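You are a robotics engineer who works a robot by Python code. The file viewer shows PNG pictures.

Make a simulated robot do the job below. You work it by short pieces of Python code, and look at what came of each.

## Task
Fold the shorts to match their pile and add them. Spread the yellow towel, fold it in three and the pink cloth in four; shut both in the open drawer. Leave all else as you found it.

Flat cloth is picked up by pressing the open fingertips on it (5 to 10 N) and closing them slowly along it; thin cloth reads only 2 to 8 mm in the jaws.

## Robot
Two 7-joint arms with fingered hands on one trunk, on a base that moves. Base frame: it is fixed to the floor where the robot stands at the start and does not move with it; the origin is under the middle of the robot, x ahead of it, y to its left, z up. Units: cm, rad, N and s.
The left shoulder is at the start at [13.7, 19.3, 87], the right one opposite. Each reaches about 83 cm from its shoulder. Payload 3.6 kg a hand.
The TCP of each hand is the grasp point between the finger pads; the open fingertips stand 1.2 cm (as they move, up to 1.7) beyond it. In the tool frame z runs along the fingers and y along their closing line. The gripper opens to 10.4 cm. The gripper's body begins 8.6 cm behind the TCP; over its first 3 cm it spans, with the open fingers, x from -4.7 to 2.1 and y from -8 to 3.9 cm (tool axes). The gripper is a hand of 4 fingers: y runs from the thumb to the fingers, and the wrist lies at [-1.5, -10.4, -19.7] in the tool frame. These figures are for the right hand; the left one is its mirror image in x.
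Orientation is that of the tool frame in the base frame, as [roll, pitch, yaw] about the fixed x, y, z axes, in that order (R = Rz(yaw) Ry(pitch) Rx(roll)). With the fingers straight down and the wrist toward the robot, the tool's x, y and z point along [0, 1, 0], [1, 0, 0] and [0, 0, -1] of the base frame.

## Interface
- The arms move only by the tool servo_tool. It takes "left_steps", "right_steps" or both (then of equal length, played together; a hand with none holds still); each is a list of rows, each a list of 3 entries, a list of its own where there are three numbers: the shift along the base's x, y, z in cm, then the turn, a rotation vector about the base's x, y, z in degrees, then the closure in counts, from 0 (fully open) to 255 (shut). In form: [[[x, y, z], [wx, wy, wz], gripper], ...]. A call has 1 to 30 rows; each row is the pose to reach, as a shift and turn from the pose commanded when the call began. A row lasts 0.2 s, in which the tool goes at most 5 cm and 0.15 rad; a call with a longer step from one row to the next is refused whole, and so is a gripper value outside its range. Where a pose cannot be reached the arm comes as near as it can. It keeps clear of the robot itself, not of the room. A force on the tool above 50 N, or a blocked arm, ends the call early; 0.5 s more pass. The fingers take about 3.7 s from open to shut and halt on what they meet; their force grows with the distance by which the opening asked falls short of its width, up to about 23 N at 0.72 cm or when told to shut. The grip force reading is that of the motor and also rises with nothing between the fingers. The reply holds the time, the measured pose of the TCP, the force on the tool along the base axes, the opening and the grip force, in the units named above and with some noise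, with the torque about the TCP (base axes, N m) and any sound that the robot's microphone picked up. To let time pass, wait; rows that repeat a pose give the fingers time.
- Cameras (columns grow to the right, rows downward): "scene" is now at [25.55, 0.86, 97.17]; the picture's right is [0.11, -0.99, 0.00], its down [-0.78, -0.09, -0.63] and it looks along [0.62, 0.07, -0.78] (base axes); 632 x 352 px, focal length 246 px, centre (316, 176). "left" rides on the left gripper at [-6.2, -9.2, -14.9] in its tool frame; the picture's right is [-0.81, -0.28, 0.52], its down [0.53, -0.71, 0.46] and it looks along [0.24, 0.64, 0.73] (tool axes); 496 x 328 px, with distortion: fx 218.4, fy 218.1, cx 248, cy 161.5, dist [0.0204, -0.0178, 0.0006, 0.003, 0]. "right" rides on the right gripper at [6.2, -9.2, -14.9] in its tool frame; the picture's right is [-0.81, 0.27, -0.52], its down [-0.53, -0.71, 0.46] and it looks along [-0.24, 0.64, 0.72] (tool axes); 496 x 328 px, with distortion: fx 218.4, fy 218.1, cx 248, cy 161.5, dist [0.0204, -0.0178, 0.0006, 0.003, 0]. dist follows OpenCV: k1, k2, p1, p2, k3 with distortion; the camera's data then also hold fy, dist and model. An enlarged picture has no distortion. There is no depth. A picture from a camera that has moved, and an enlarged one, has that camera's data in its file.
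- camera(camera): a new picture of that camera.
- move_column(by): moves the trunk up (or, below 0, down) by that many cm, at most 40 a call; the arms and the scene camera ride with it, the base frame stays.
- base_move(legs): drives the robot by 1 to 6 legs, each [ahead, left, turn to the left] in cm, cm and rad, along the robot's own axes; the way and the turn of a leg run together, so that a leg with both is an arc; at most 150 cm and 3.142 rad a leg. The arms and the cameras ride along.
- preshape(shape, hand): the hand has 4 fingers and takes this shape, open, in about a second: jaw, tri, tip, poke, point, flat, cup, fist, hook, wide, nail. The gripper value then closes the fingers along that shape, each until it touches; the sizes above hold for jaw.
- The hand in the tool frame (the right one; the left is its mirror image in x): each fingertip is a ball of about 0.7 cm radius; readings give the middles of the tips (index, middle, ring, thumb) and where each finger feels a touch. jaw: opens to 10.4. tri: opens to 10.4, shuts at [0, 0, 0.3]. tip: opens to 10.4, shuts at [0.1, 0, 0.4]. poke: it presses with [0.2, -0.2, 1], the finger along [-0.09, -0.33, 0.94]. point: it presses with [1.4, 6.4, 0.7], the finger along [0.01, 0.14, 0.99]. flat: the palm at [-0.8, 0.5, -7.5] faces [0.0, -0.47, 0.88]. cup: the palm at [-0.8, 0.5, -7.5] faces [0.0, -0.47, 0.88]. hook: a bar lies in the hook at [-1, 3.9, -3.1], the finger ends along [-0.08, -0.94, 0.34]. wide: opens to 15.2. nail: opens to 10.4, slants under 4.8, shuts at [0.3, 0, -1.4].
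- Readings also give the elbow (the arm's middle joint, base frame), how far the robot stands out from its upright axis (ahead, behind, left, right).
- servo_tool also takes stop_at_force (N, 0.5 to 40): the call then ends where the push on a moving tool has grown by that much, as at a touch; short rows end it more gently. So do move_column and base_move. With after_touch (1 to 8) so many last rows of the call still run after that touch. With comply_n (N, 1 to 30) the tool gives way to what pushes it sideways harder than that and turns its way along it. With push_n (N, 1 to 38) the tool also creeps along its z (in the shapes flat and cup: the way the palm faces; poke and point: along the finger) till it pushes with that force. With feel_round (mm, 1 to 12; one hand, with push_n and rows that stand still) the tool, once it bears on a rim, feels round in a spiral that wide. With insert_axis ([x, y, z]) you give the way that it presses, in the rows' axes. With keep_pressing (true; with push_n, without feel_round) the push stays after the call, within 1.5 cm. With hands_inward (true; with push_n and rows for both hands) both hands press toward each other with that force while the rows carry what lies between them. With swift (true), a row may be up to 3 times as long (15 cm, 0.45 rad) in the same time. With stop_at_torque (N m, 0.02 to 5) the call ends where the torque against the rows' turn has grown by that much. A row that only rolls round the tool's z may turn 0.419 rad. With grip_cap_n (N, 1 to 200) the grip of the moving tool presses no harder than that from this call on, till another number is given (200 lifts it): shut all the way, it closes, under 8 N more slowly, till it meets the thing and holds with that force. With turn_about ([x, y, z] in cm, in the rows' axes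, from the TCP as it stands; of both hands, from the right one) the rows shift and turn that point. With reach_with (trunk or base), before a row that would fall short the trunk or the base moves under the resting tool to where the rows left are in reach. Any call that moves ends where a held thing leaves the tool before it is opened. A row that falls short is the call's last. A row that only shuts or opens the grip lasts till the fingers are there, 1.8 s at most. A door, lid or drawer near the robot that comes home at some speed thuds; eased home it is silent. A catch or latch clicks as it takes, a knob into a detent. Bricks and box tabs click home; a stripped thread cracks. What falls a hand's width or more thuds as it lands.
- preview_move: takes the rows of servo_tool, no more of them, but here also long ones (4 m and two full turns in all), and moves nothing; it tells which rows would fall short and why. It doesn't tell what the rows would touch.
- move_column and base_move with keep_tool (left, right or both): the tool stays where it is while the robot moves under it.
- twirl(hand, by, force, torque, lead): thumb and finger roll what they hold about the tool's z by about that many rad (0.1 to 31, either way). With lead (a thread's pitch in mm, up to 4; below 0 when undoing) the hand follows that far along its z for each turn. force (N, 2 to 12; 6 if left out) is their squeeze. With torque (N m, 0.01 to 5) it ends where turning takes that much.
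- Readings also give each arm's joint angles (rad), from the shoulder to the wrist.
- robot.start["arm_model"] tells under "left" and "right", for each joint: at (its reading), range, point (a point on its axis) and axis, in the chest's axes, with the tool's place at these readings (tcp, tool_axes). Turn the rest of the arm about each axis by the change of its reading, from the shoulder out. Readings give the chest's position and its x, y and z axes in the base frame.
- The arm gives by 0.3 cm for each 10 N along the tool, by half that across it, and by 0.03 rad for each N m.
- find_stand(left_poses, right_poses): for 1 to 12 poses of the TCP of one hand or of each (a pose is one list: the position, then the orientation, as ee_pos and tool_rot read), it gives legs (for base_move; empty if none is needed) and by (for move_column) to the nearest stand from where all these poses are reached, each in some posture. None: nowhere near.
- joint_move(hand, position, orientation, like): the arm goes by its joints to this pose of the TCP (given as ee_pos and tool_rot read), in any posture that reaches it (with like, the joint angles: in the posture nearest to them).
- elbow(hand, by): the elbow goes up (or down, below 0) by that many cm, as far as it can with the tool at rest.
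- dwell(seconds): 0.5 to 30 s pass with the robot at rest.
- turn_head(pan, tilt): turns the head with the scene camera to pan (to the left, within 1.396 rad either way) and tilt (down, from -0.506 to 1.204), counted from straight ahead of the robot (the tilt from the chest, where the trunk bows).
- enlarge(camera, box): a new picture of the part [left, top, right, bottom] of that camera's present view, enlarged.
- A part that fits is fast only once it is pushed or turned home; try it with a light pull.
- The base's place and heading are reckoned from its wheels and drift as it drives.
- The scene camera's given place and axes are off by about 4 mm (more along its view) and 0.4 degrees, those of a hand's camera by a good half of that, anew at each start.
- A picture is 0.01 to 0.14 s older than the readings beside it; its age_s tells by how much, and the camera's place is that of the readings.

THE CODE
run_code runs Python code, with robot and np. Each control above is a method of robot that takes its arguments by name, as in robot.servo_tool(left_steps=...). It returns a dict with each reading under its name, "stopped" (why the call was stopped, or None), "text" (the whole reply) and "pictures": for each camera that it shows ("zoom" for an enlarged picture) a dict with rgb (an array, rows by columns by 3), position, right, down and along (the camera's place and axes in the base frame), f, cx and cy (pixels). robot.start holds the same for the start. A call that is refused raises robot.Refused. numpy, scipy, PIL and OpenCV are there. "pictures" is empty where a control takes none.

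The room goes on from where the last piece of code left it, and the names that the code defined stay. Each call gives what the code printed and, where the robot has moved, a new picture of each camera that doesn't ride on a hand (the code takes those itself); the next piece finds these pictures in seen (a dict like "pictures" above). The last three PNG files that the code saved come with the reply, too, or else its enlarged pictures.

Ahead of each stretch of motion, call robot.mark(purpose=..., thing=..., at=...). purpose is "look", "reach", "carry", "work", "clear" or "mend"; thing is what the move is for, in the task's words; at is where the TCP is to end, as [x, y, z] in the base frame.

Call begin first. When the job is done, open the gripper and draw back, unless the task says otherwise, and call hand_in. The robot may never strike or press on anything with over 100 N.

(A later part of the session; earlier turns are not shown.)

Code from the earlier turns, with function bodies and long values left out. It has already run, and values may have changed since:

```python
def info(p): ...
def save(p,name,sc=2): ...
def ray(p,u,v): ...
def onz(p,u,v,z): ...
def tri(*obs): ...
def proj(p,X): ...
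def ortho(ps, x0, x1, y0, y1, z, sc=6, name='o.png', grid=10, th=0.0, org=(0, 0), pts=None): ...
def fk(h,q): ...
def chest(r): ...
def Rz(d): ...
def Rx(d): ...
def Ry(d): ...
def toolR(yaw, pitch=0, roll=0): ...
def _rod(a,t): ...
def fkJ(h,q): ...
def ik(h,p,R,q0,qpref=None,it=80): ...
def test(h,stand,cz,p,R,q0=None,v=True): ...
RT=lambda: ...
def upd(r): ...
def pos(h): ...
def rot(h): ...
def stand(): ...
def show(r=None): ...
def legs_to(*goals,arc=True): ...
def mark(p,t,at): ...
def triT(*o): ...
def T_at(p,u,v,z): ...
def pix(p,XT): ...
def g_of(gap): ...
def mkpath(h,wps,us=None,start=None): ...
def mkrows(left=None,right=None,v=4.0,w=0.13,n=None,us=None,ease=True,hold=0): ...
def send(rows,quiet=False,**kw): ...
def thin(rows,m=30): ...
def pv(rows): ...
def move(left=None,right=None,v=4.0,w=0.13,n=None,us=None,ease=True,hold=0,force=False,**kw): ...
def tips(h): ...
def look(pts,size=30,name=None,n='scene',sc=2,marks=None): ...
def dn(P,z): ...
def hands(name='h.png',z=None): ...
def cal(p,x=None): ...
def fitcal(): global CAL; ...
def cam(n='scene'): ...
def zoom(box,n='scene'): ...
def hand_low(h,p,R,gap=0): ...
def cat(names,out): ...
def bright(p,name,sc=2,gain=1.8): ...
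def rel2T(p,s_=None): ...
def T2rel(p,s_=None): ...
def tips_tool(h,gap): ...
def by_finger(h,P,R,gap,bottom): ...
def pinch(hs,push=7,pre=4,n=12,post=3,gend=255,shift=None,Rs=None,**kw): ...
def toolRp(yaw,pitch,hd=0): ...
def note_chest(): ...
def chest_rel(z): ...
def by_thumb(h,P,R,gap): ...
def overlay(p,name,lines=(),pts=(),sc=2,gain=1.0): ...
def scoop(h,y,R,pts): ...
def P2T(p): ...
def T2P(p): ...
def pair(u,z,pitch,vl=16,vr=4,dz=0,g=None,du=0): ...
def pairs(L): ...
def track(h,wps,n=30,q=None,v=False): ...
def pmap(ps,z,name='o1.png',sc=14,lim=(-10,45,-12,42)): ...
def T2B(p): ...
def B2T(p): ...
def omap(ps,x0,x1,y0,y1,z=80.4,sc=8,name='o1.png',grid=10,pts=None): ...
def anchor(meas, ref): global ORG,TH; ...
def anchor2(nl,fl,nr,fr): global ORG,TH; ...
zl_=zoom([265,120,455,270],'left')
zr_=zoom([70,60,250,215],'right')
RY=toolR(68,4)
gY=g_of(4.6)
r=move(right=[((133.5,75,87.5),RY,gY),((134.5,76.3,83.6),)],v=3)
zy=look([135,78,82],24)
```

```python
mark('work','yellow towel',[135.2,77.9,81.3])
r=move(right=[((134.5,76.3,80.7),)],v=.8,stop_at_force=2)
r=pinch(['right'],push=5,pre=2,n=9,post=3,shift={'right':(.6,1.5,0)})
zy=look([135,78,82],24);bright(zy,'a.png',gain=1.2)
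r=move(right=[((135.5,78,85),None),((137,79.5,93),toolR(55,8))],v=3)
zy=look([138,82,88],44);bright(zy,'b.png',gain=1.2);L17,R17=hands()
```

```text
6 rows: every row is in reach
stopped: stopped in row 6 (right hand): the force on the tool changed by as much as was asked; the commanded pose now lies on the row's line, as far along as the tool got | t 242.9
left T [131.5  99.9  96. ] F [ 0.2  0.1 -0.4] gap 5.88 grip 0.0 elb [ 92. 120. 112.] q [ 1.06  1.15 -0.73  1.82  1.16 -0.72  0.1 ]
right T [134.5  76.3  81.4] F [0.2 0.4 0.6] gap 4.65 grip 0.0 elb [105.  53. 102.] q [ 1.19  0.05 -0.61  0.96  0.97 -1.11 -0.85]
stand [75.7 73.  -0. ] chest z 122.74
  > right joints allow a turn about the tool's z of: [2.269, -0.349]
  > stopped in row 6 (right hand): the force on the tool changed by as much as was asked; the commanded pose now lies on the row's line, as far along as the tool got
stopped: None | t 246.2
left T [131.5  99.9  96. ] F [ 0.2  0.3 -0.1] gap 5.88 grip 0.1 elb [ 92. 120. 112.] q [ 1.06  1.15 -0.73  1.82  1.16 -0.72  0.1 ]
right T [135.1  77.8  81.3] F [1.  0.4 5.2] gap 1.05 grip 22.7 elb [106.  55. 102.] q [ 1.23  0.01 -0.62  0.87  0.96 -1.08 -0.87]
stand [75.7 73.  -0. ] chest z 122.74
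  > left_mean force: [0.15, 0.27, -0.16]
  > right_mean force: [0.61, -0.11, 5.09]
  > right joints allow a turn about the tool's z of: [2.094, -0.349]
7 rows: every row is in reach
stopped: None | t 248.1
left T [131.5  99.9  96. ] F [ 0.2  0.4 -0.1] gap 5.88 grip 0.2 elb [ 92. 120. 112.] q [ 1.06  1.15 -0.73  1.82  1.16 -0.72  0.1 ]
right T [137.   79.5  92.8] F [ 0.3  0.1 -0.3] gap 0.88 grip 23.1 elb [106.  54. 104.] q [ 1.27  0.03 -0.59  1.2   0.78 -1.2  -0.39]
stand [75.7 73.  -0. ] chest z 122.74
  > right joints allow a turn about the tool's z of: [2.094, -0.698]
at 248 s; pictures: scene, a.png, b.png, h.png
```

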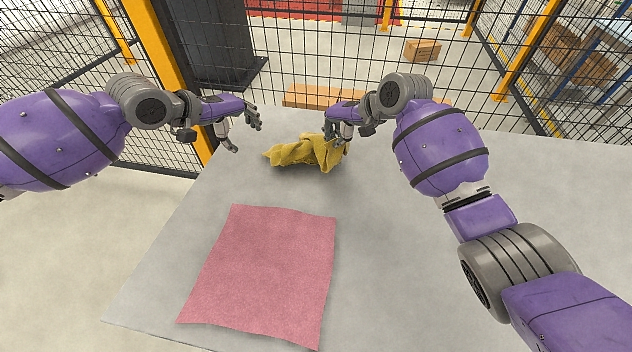

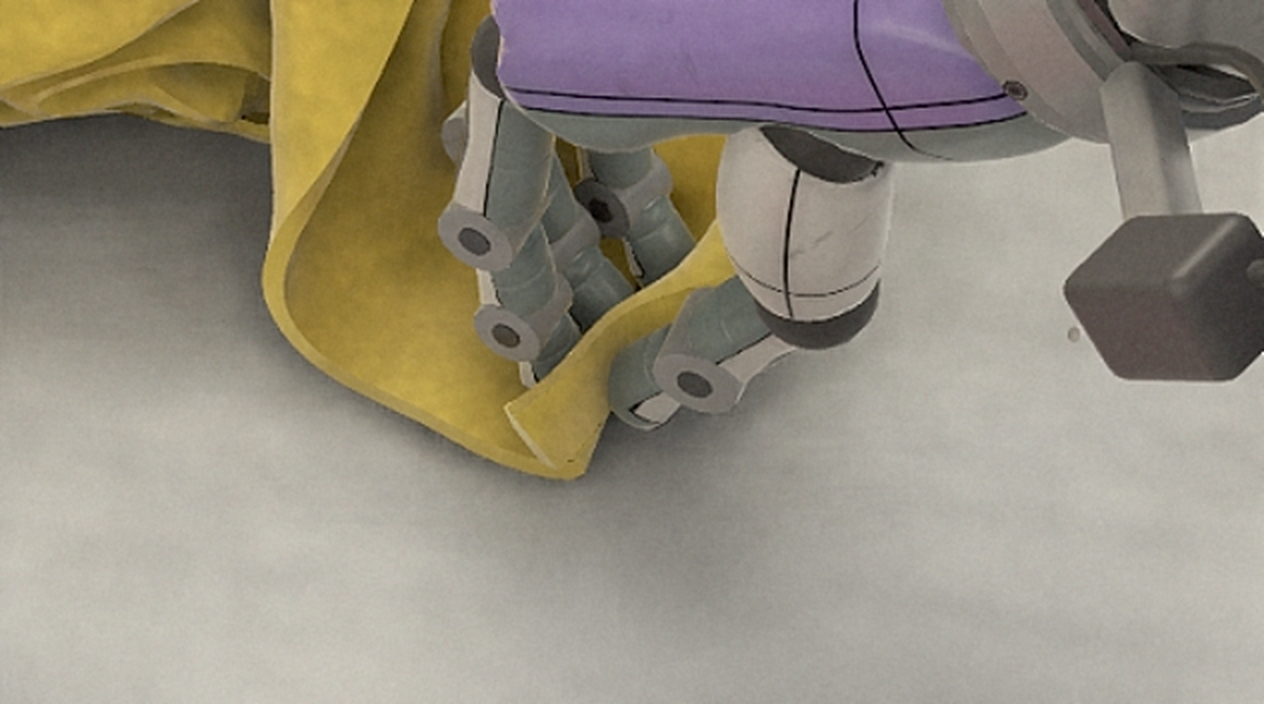

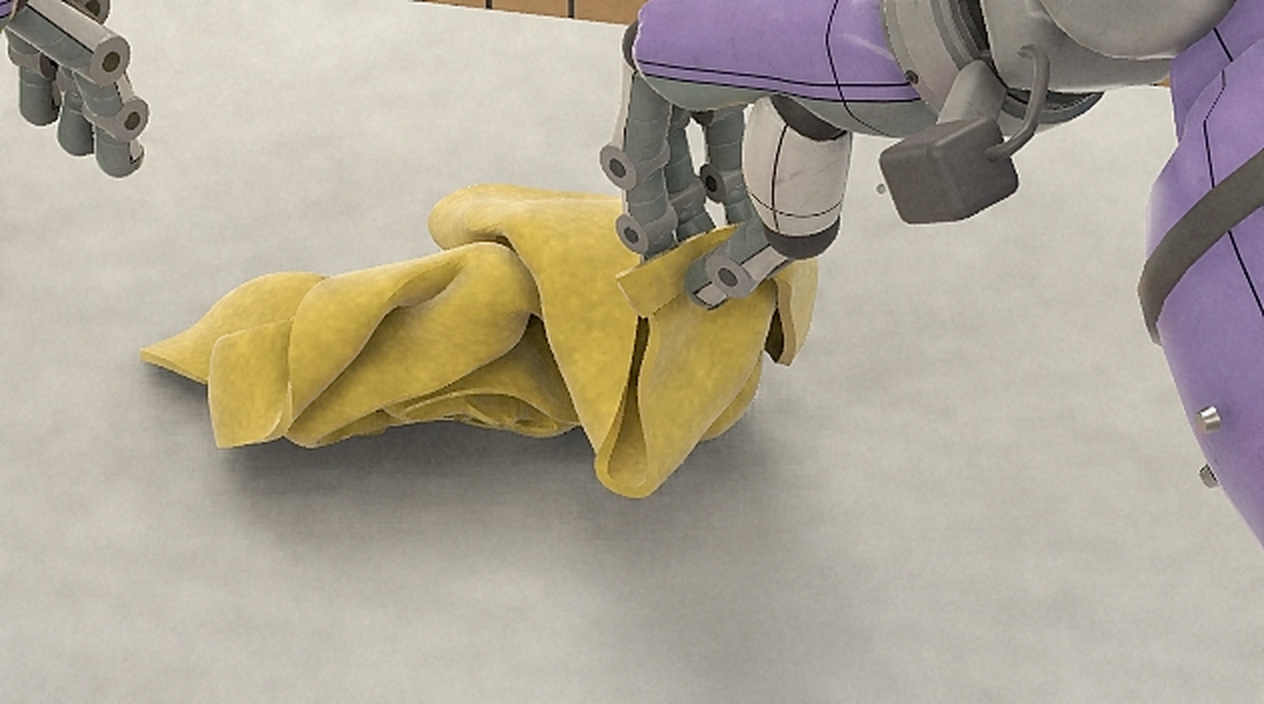

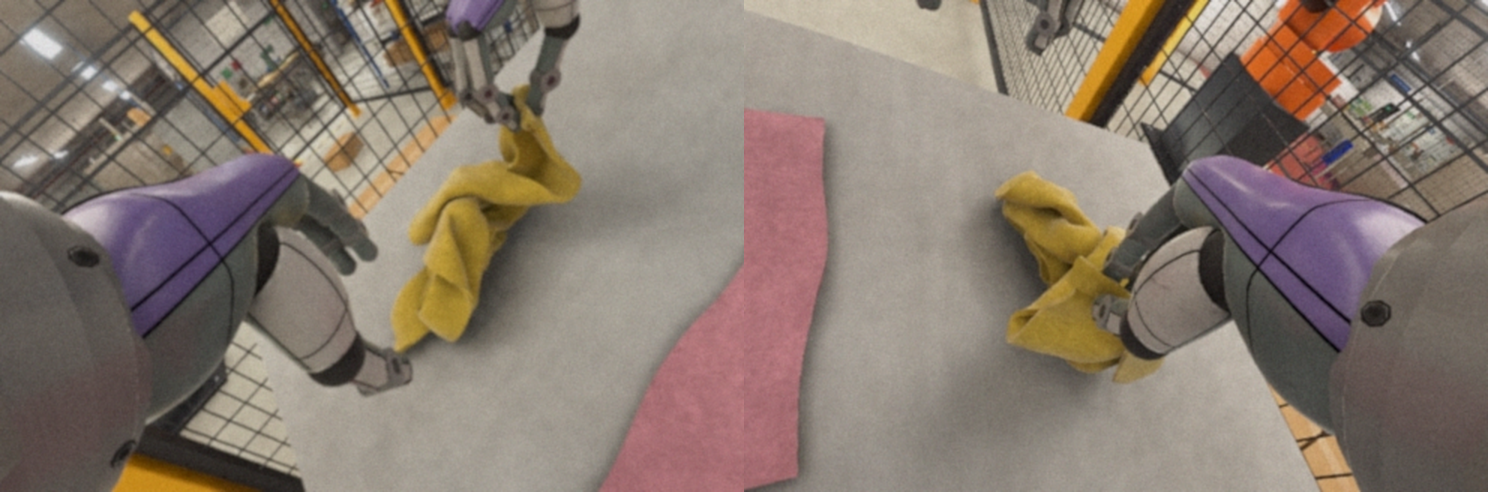

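```python
mark('work','yellow towel',[135,68,145])
r=upd(robot.move_column(by=7.3));
r=move(right=[((139,79,115),toolR(45,22)),((137,73,132),toolR(35,42)),((135,67,145),toolR(28,58))],v=3.5)
upd(robot.turn_head(pan=0.0,tilt=0.5))
S17=cam();L17,R17=hands()
```

```text
16 rows: every row is in reach
stopped: None | t 254.1
left T [131.5  99.9 103.3] F [ 0.3  0.5 -0.2] gap 5.88 grip 0.0 elb [ 91. 116. 116.] q [ 0.83  0.94 -0.58  1.63  1.14 -0.85 -0.08]
right T [135.   66.9 145.3] F [ 0.   0.7 -0.6] gap 0.73 grip 23.5 elb [106.  44. 122.] q [ 1.4   0.36 -0.4   1.77  0.63 -1.04  0.3 ]
stand [75.7 73.  -0. ] chest z 130.4
  > right joints allow a turn about the tool's z of: [2.094, -2.967]
at 258 s; pictures: scene, h.png
```

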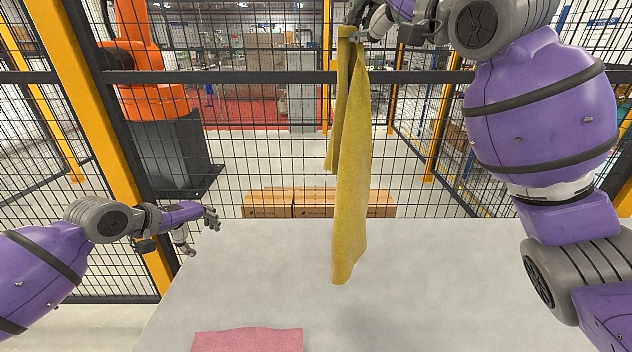

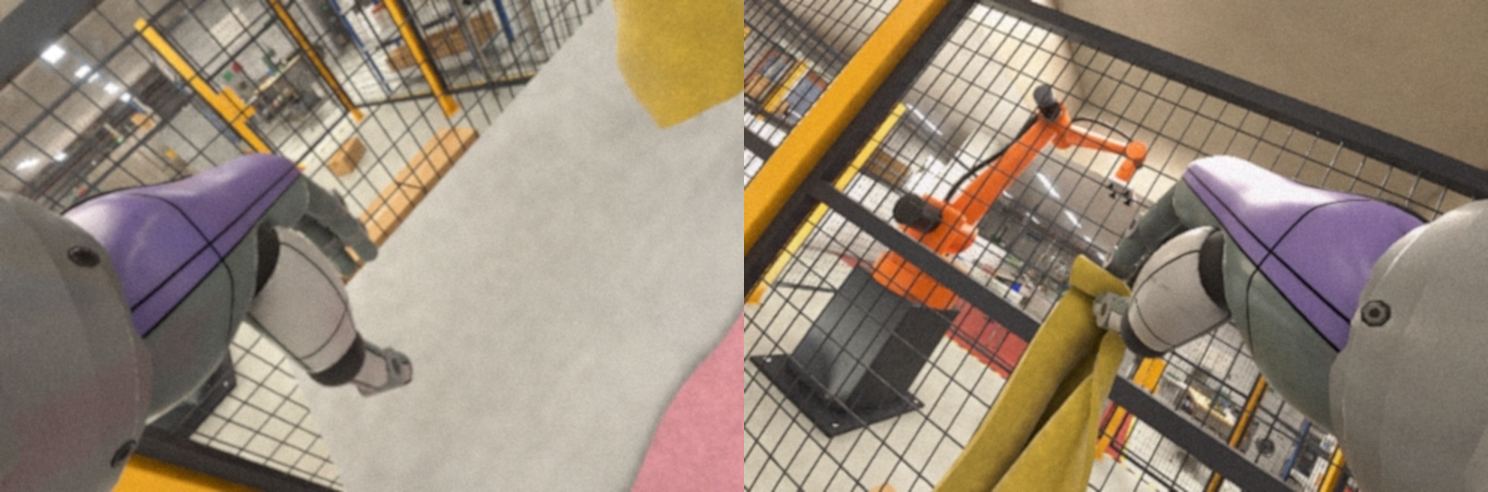

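```python
za_=zoom([285,15,415,110]);bright(za_,'a.png',gain=1.25)
zb_=zoom([280,105,410,200]);bright(zb_,'b.png',gain=1.25)
zc_=zoom([280,195,410,295]);bright(zc_,'c.png',gain=1.25)
S17=cam()
def onx(p,u,v,x):
    o,d=ray(p,u,v);o2=B2T(o);d2=RT().T@d;return (o2+d2*(x-o2[0])/d2[0]).round(1)
print(onx(S17,325,168,136),onx(S17,338,285,135),onx(S17,366,247,136),triT((S17,338,285),(L17,662/1.5,128/1.5)))
```

```text
[136.   71.2 120. ] [135.   66.9  82.1] [136.   59.9  96.2] (array([133.8,  67.1,  86.3]), [1.54, 1.54])
at 263 s; pictures: a.png, b.png, c.png
```

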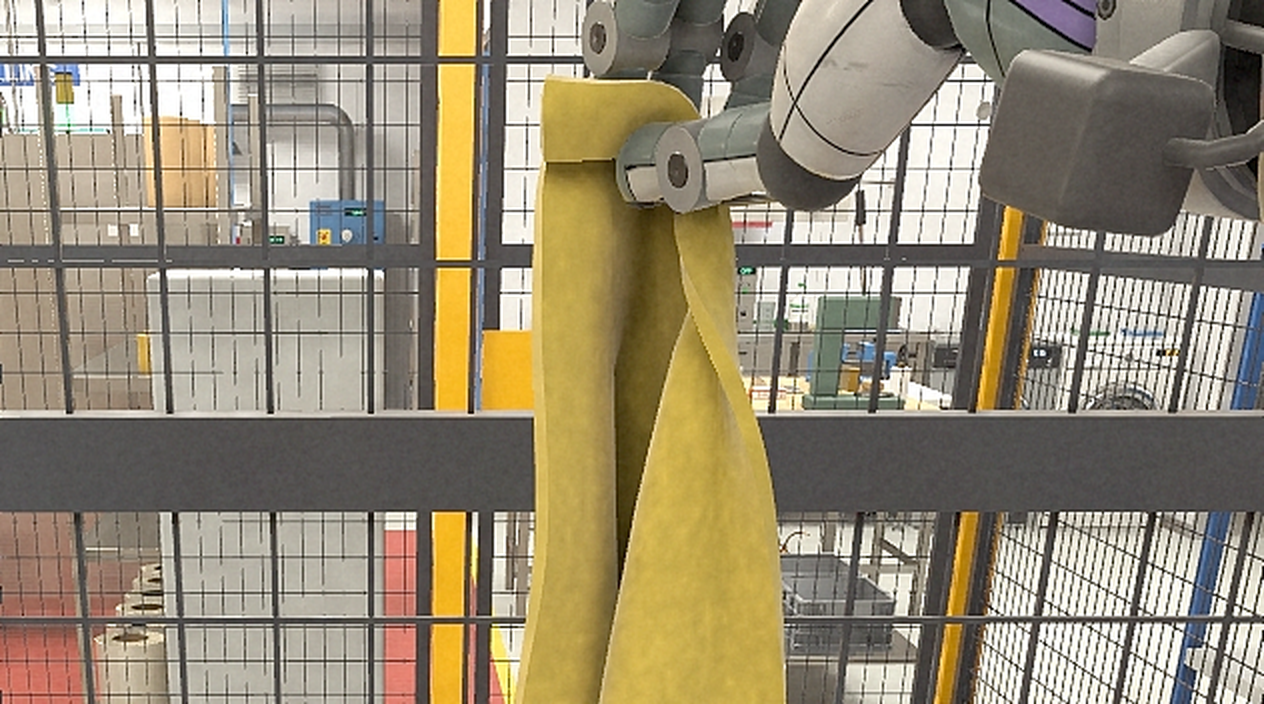

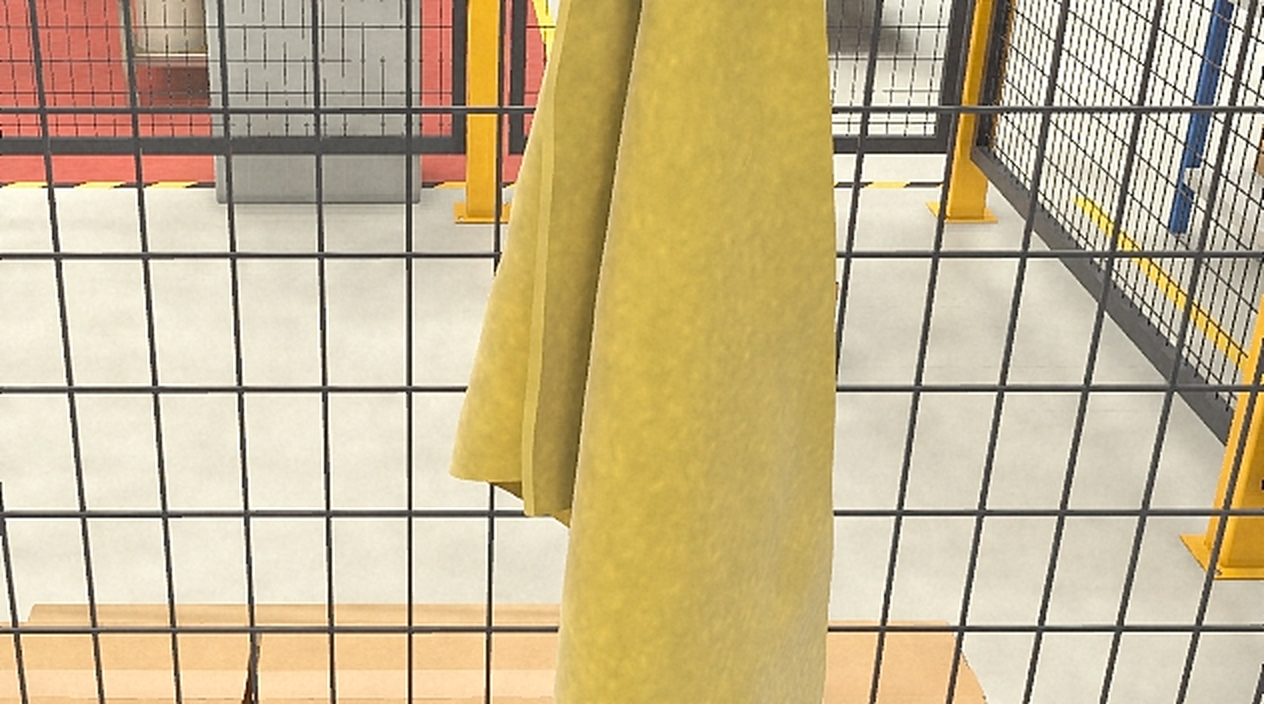

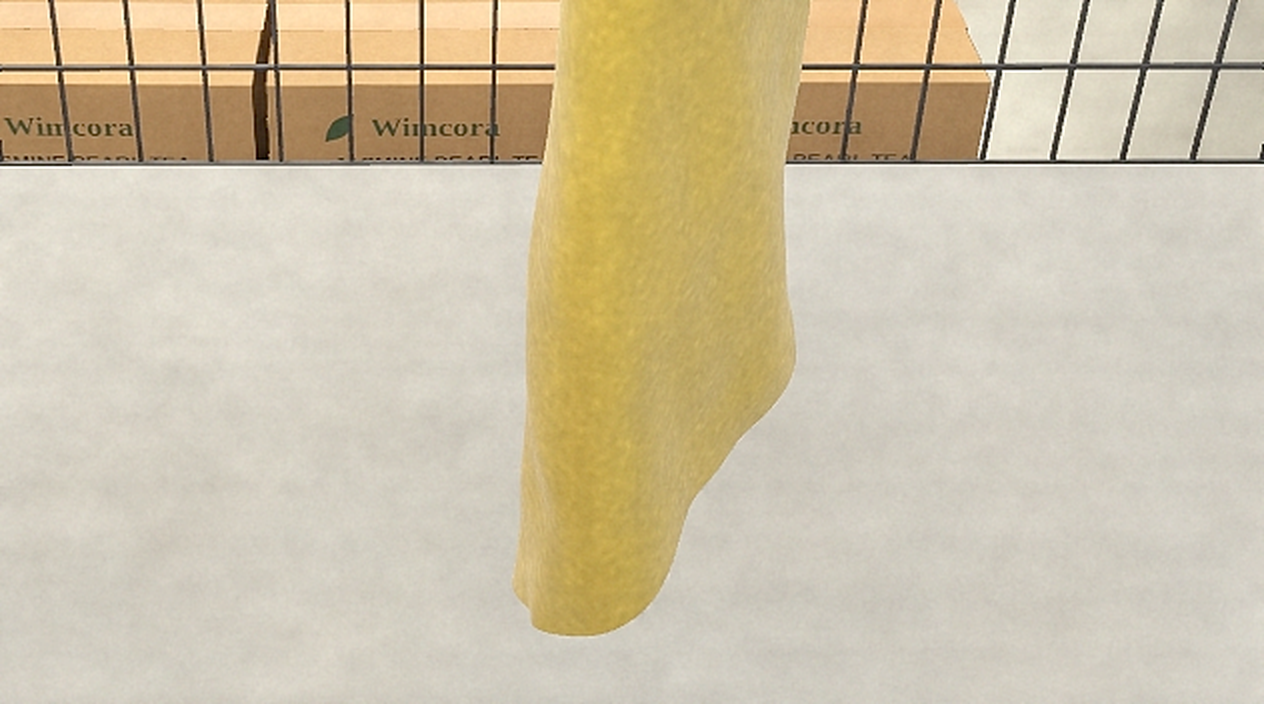

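```python
mark('reach','yellow towel',[130,80,121])
RG=toolR(-20,8,-62)
print(RG.round(2))
r=move(left=[((129,92,114),toolR(-22,12,-35),g_of(5)),((129.5,81,121),RG,g_of(4.5))],v=3.5)
S17=cam();L17,R17=hands()
zb_=look([134,74,121],32,'b.png')
```

```text
[[ 0.28  0.93 -0.24]
 [ 0.4  -0.34 -0.85]
 [-0.87  0.14 -0.46]]
11 rows: every row is in reach
stopped: None | t 265.3
left T [129.5  80.9 121.1] F [ 0.5  0.6 -0.9] gap 4.58 grip 0.0 elb [ 99. 109. 116.] q [ 1.08  0.61 -0.47  1.46  1.77 -1.11  0.35]
right T [135.   67.  145.3] F [-0.4  0.7 -1.1] gap 0.73 grip 23.3 elb [106.  44. 122.] q [ 1.4   0.36 -0.4   1.77  0.63 -1.04  0.3 ]
stand [75.7 73.  -0. ] chest z 130.4
  > left joints allow a turn about the tool's z of: [1.222, -2.094]
at 266 s; pictures: scene, h.png, b.png
```

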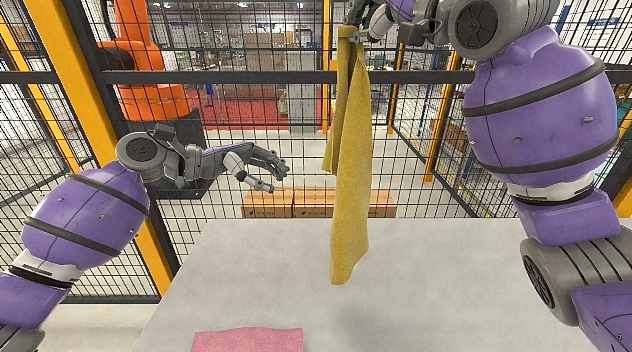

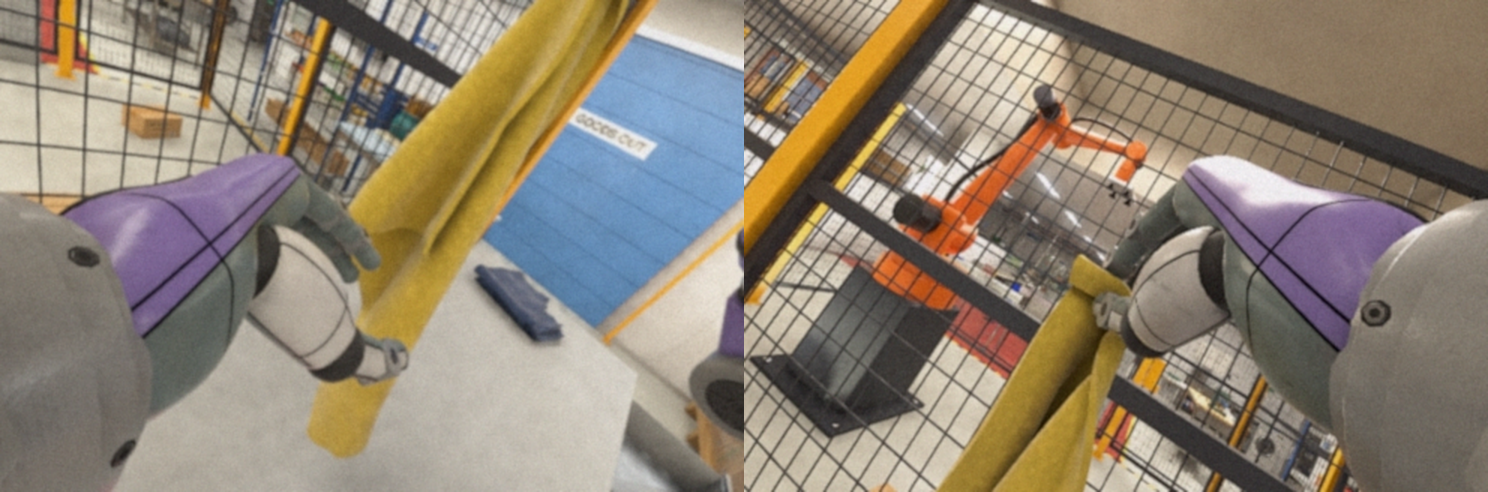

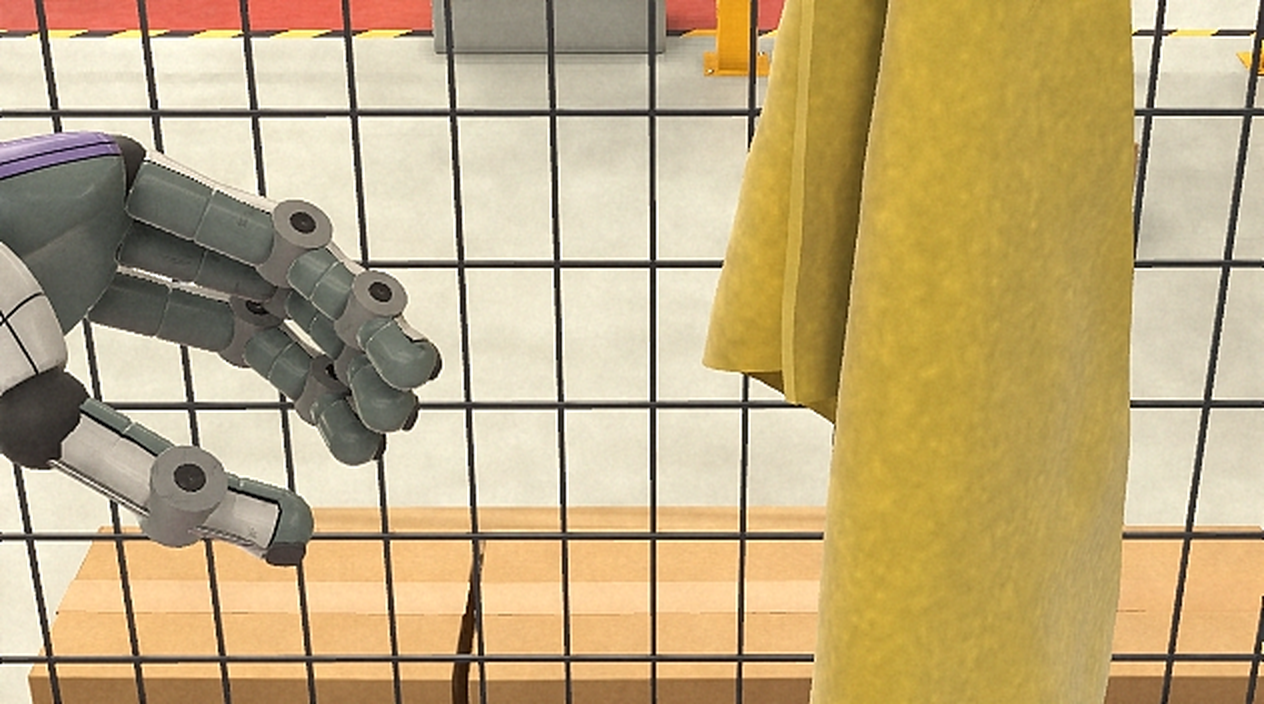

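```python
zl_=zoom([215,70,375,220],'left');bright(zl_,'c.png',gain=1.25,sc=2.4)
zb_=look([134,70,122],22,'b.png');bright(zb_,'b.png',gain=1.25)
```

```text
at 266 s; pictures: c.png, b.png
```

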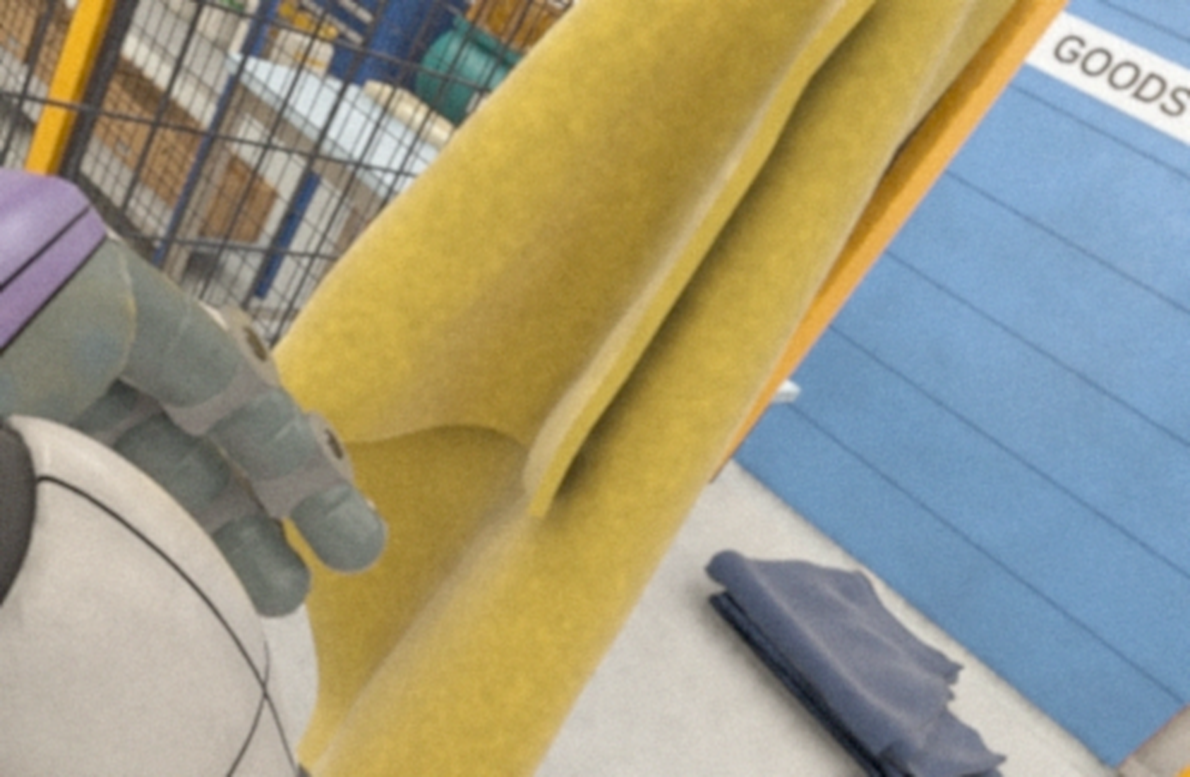

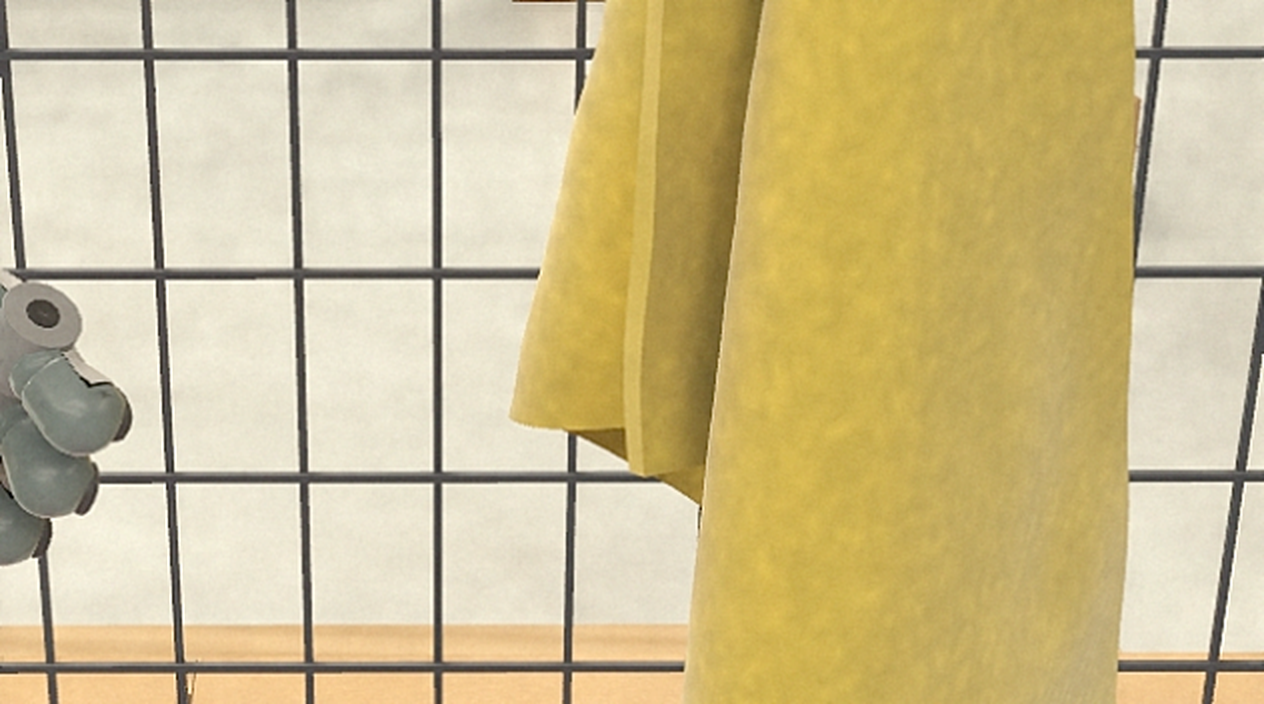

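```python
print('C2',triT((zb_,636/2,474/2),(zl_,537/2.4,516/2.4)))
def epi(pa,ua,va,pb,xs,sc):
    print((ua,va),[(x,(pix(pb,onx(pa,ua,va,x))[0]*sc).round(0).tolist(),onx(pa,ua,va,x)[1:].tolist()) for x in xs])
epi(zb_,632/2,380/2,zl_,(134,135,136,137),2.4)
epi(zb_,645/2,180/2,zl_,(134,135,136,137),2.4)
epi(zb_,703/2,465/2,zl_,(136,137,138,139),2.4)
epi(zb_,512/2,417/2,zl_,(140,142,144,146),2.4)
epi(zb_,712/2,420/2,zl_,(130,132,134,136),2.4)
```

```text
C2 (array([133.5,  70. , 119.8]), [0.02, 0.02])
(316.0, 190.0) [(134, [554.0, 457.0], [70.1, 121.4]), (135, [519.0, 448.0], [70.0, 120.9]), (136, [486.0, 439.0], [69.9, 120.4]), (137, [453.0, 432.0], [69.9, 119.9])]
(322.5, 90.0) [(134, [641.0, 331.0], [69.9, 125.2]), (135, [602.0, 321.0], [69.9, 124.8]), (136, [565.0, 316.0], [69.8, 124.3]), (137, [532.0, 307.0], [69.7, 123.9])]
(351.5, 232.5) [(136, [483.0, 488.0], [68.6, 118.6]), (137, [454.0, 479.0], [68.5, 118.1]), (138, [426.0, 471.0], [68.4, 117.6]), (139, [399.0, 463.0], [68.3, 117.1])]
(256.0, 208.5) [(140, [300.0, 434.0], [72.0, 117.6]), (142, [246.0, 419.0], [72.0, 116.6]), (144, [197.0, 406.0], [72.0, 115.6]), (146, [154.0, 396.0], [71.9, 114.5])]
(356.0, 210.0) [(130, [725.0, 518.0], [69.0, 122.7]), (132, [642.0, 498.0], [68.8, 121.6]), (134, [569.0, 478.0], [68.6, 120.6]), (136, [504.0, 460.0], [68.4, 119.6])]
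at 266 s; pictures: none, as the robot has not moved
```

```python
RG=toolR(48,0,-70);gq=2.5
Tt=np.array([134.7,67.8,122.0]);pg=by_thumb('left',Tt,RG,gq);pre=pg-4.5*RG[:,2]
mark('reach','yellow towel',pg)
r=move(left=[(pre-3*RG[:,2]+[0,1.5,0],toolR(35,0,-68),g_of(gq)),(pre,RG,g_of(gq))],v=3,us=[.75,1])
print(tips('left').round(1))
S17=cam();zl_=zoom([200,100,360,250],'left');bright(zl_,'c.png',gain=1.25,sc=2.4)
zb_=look([134,70,122],22,'b.png');bright(zb_,'b.png',gain=1.25)
```

```text
12 rows: every row is in reach
stopped: None | t 268.7
left T [132.8  72.4 123.6] F [ 0.2  1.  -0.3] gap 2.66 grip 0.1 elb [102.  98. 111.] q [ 1.03  0.26 -0.76  2.   -0.1  -1.46  2.14]
right T [135.   67.  145.3] F [ 0.3  1.3 -1. ] gap 0.73 grip 23.3 elb [106.  44. 122.] q [ 1.4   0.36 -0.4   1.77  0.63 -1.04  0.3 ]
stand [75.7 73.  -0. ] chest z 130.37
  > left joints allow a turn about the tool's z of: [6.283, -1.396]
[[134.5  73.5 124.1]
 [134.2  73.9 122.5]
 [133.5  74.5 121. ]
 [131.6  70.7 123.4]]
at 269 s; pictures: scene, c.png, b.png
```

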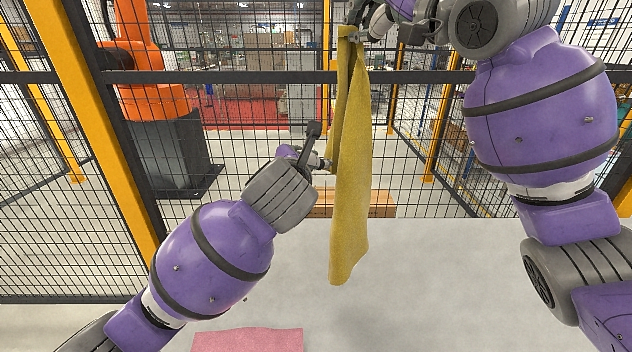

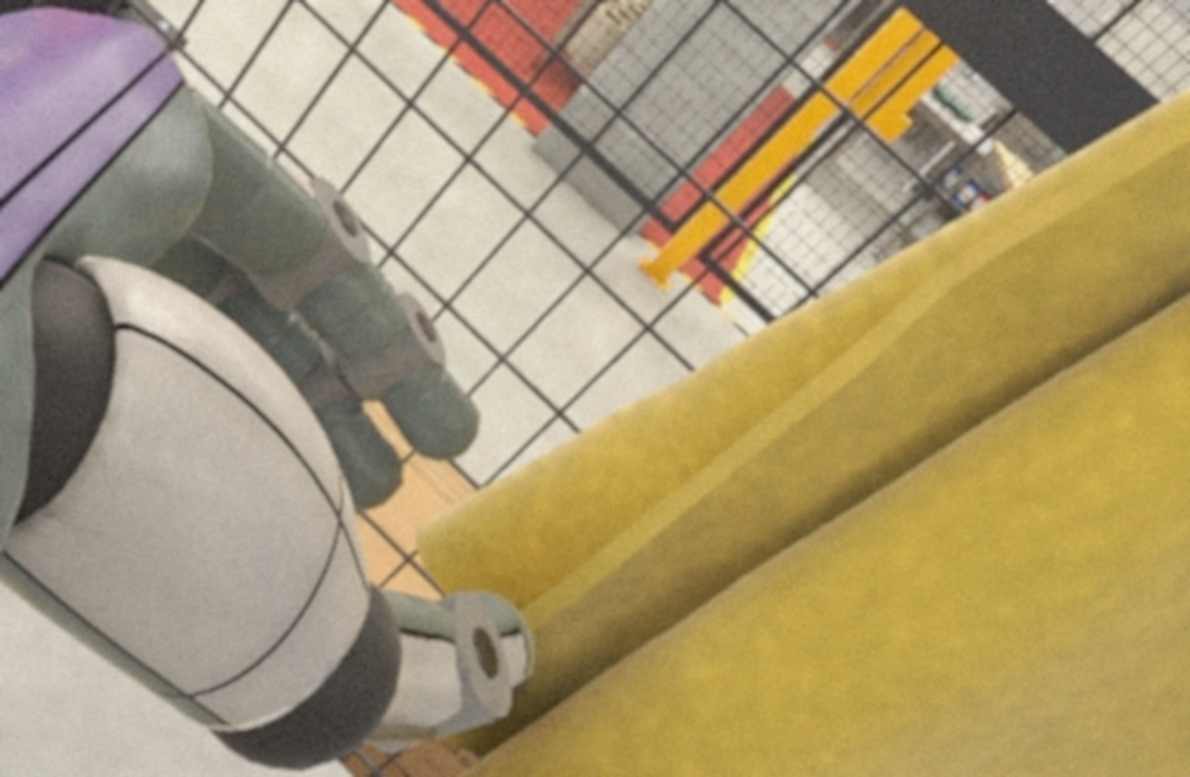

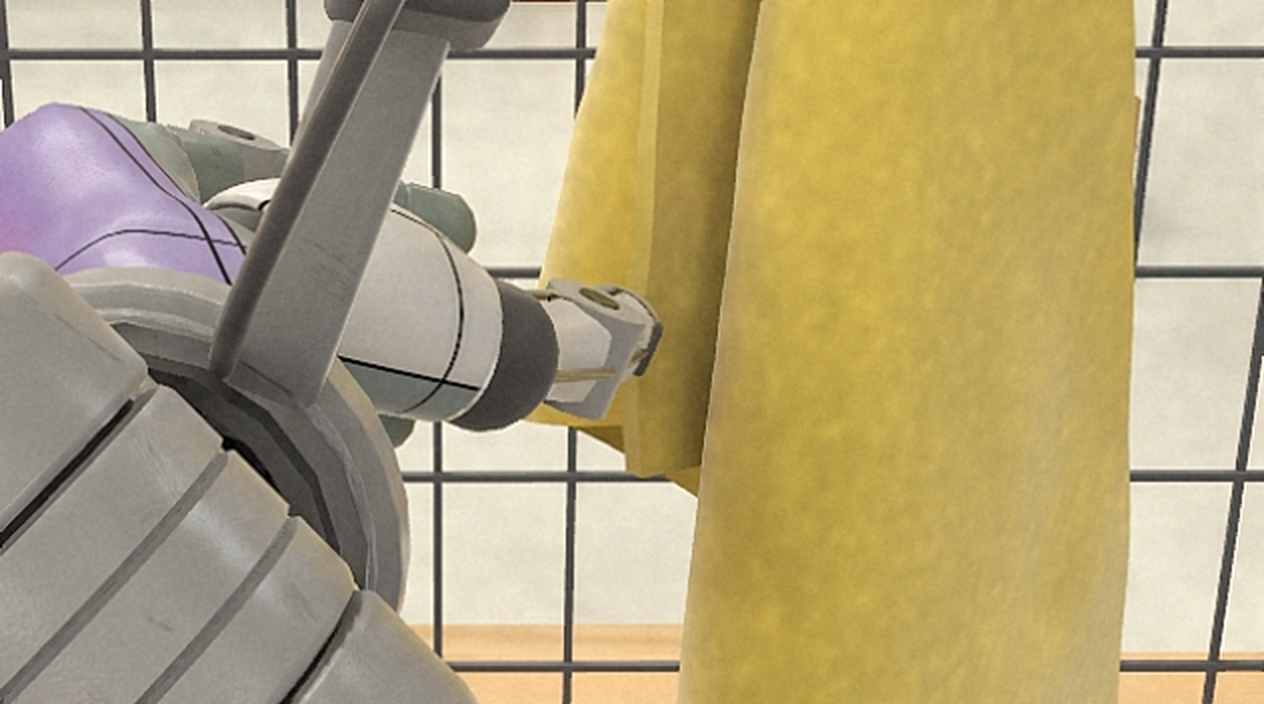

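```python
r=move(left=[(by_thumb('left',(132.6,68.9,122.8),RG,gq),),(by_thumb('left',(135.0,68.0,122.0),RG,gq),)],v=1.2)
print(tips('left').round(1))
S17=cam();zl_=zoom([200,100,360,250],'left');bright(zl_,'c.png',gain=1.25,sc=2.4)
zb_=look([134,70,122],22,'b.png');bright(zb_,'b.png',gain=1.25)
```

```text
7 rows: every row is in reach
stopped: None | t 270.6
left T [136.2  69.6 122.1] F [ 0.5  0.8 -0.4] gap 2.66 grip 0.1 elb [102.  96. 112.] q [ 1.07  0.19 -0.8   1.81 -0.14 -1.35  2.17]
right T [135.   67.  145.3] F [ 0.2  0.9 -0.6] gap 0.73 grip 23.0 elb [106.  44. 122.] q [ 1.4   0.36 -0.4   1.77  0.63 -1.04  0.3 ]
stand [75.7 73.  -0. ] chest z 130.39
  > left joints allow a turn about the tool's z of: [6.283, -2.094]
[[138.   70.7 122.6]
 [137.6  71.1 121. ]
 [136.9  71.7 119.5]
 [135.   67.9 122. ]]
at 274 s; pictures: scene, c.png, b.png
```

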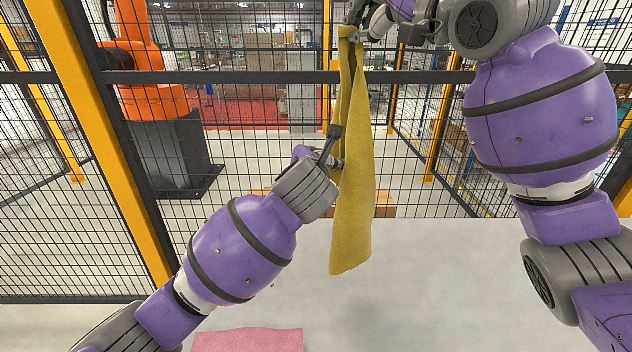

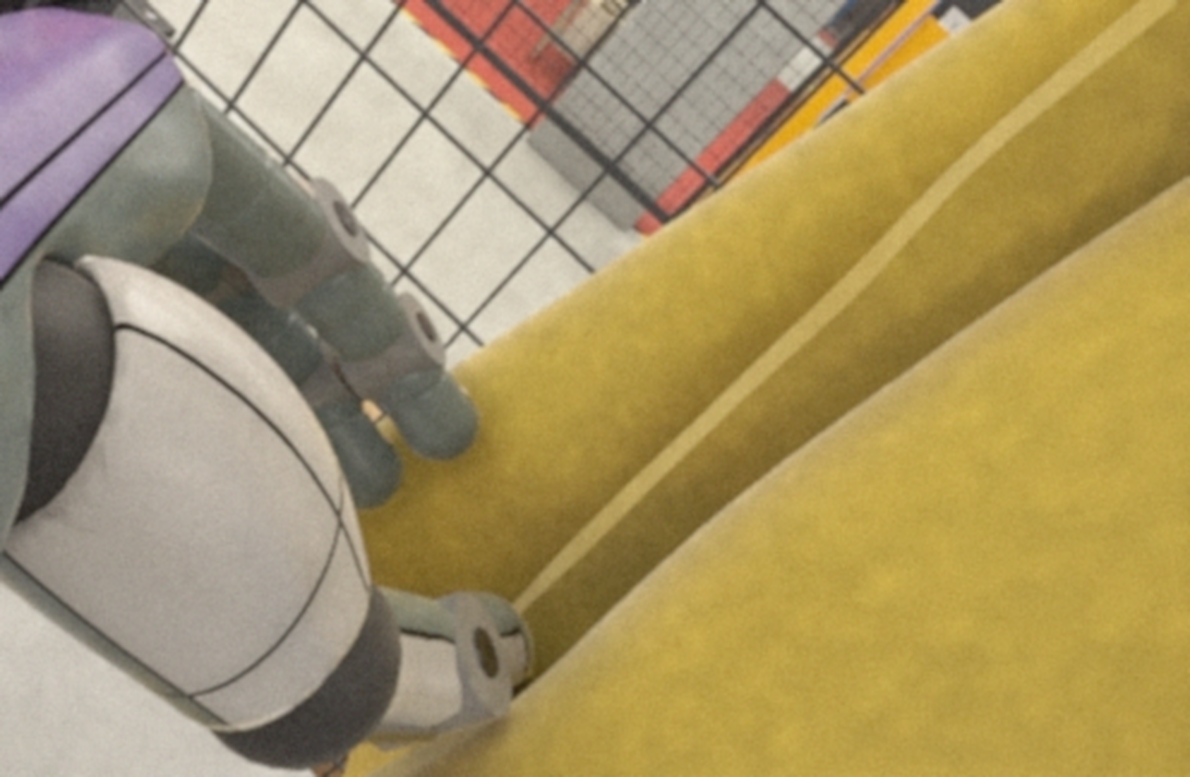

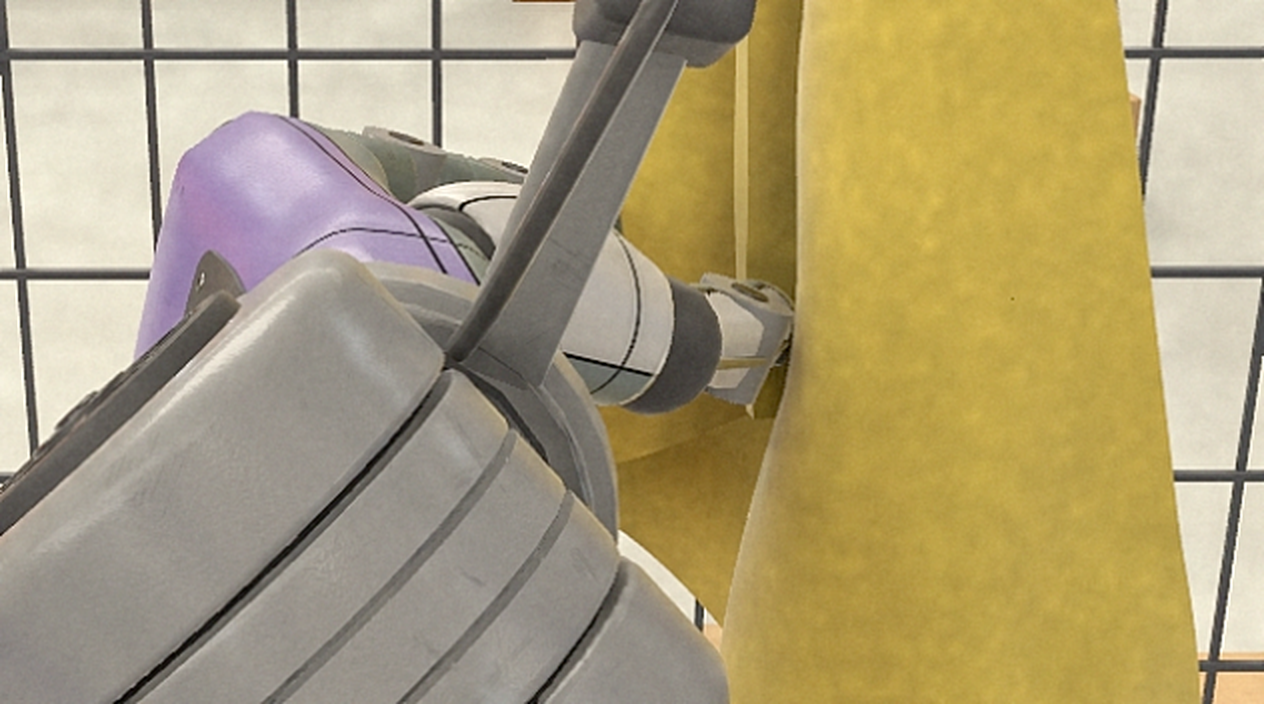

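```python
r=move(left=[(pos('left')+[0.2,-0.2,4.0],)],v=1.5)
print(tips('left').round(1))
S17=cam();zl_=zoom([200,100,360,250],'left');bright(zl_,'c.png',gain=1.25,sc=2.4)
zb_=look([134,70,123],22,'b.png');bright(zb_,'b.png',gain=1.25)
```

```text
5 rows: every row is in reach
stopped: None | t 277.3
left T [136.4  69.5 126.1] F [ 0.5  0.8 -0.6] gap 2.66 grip 0.3 elb [104.  95. 114.] q [ 1.15  0.16 -0.77  1.8  -0.08 -1.42  2.13]
right T [135.   67.  145.3] F [ 0.1  0.5 -0.7] gap 0.73 grip 22.8 elb [106.  44. 122.] q [ 1.4   0.36 -0.4   1.77  0.63 -1.04  0.3 ]
stand [75.7 73.  -0. ] chest z 130.41
  > left joints allow a turn about the tool's z of: [6.283, -1.745]
[[138.2  70.6 126.6]
 [137.8  71.  124.9]
 [137.1  71.6 123.4]
 [135.2  67.8 125.9]]
at 279 s; pictures: scene, c.png, b.png
```

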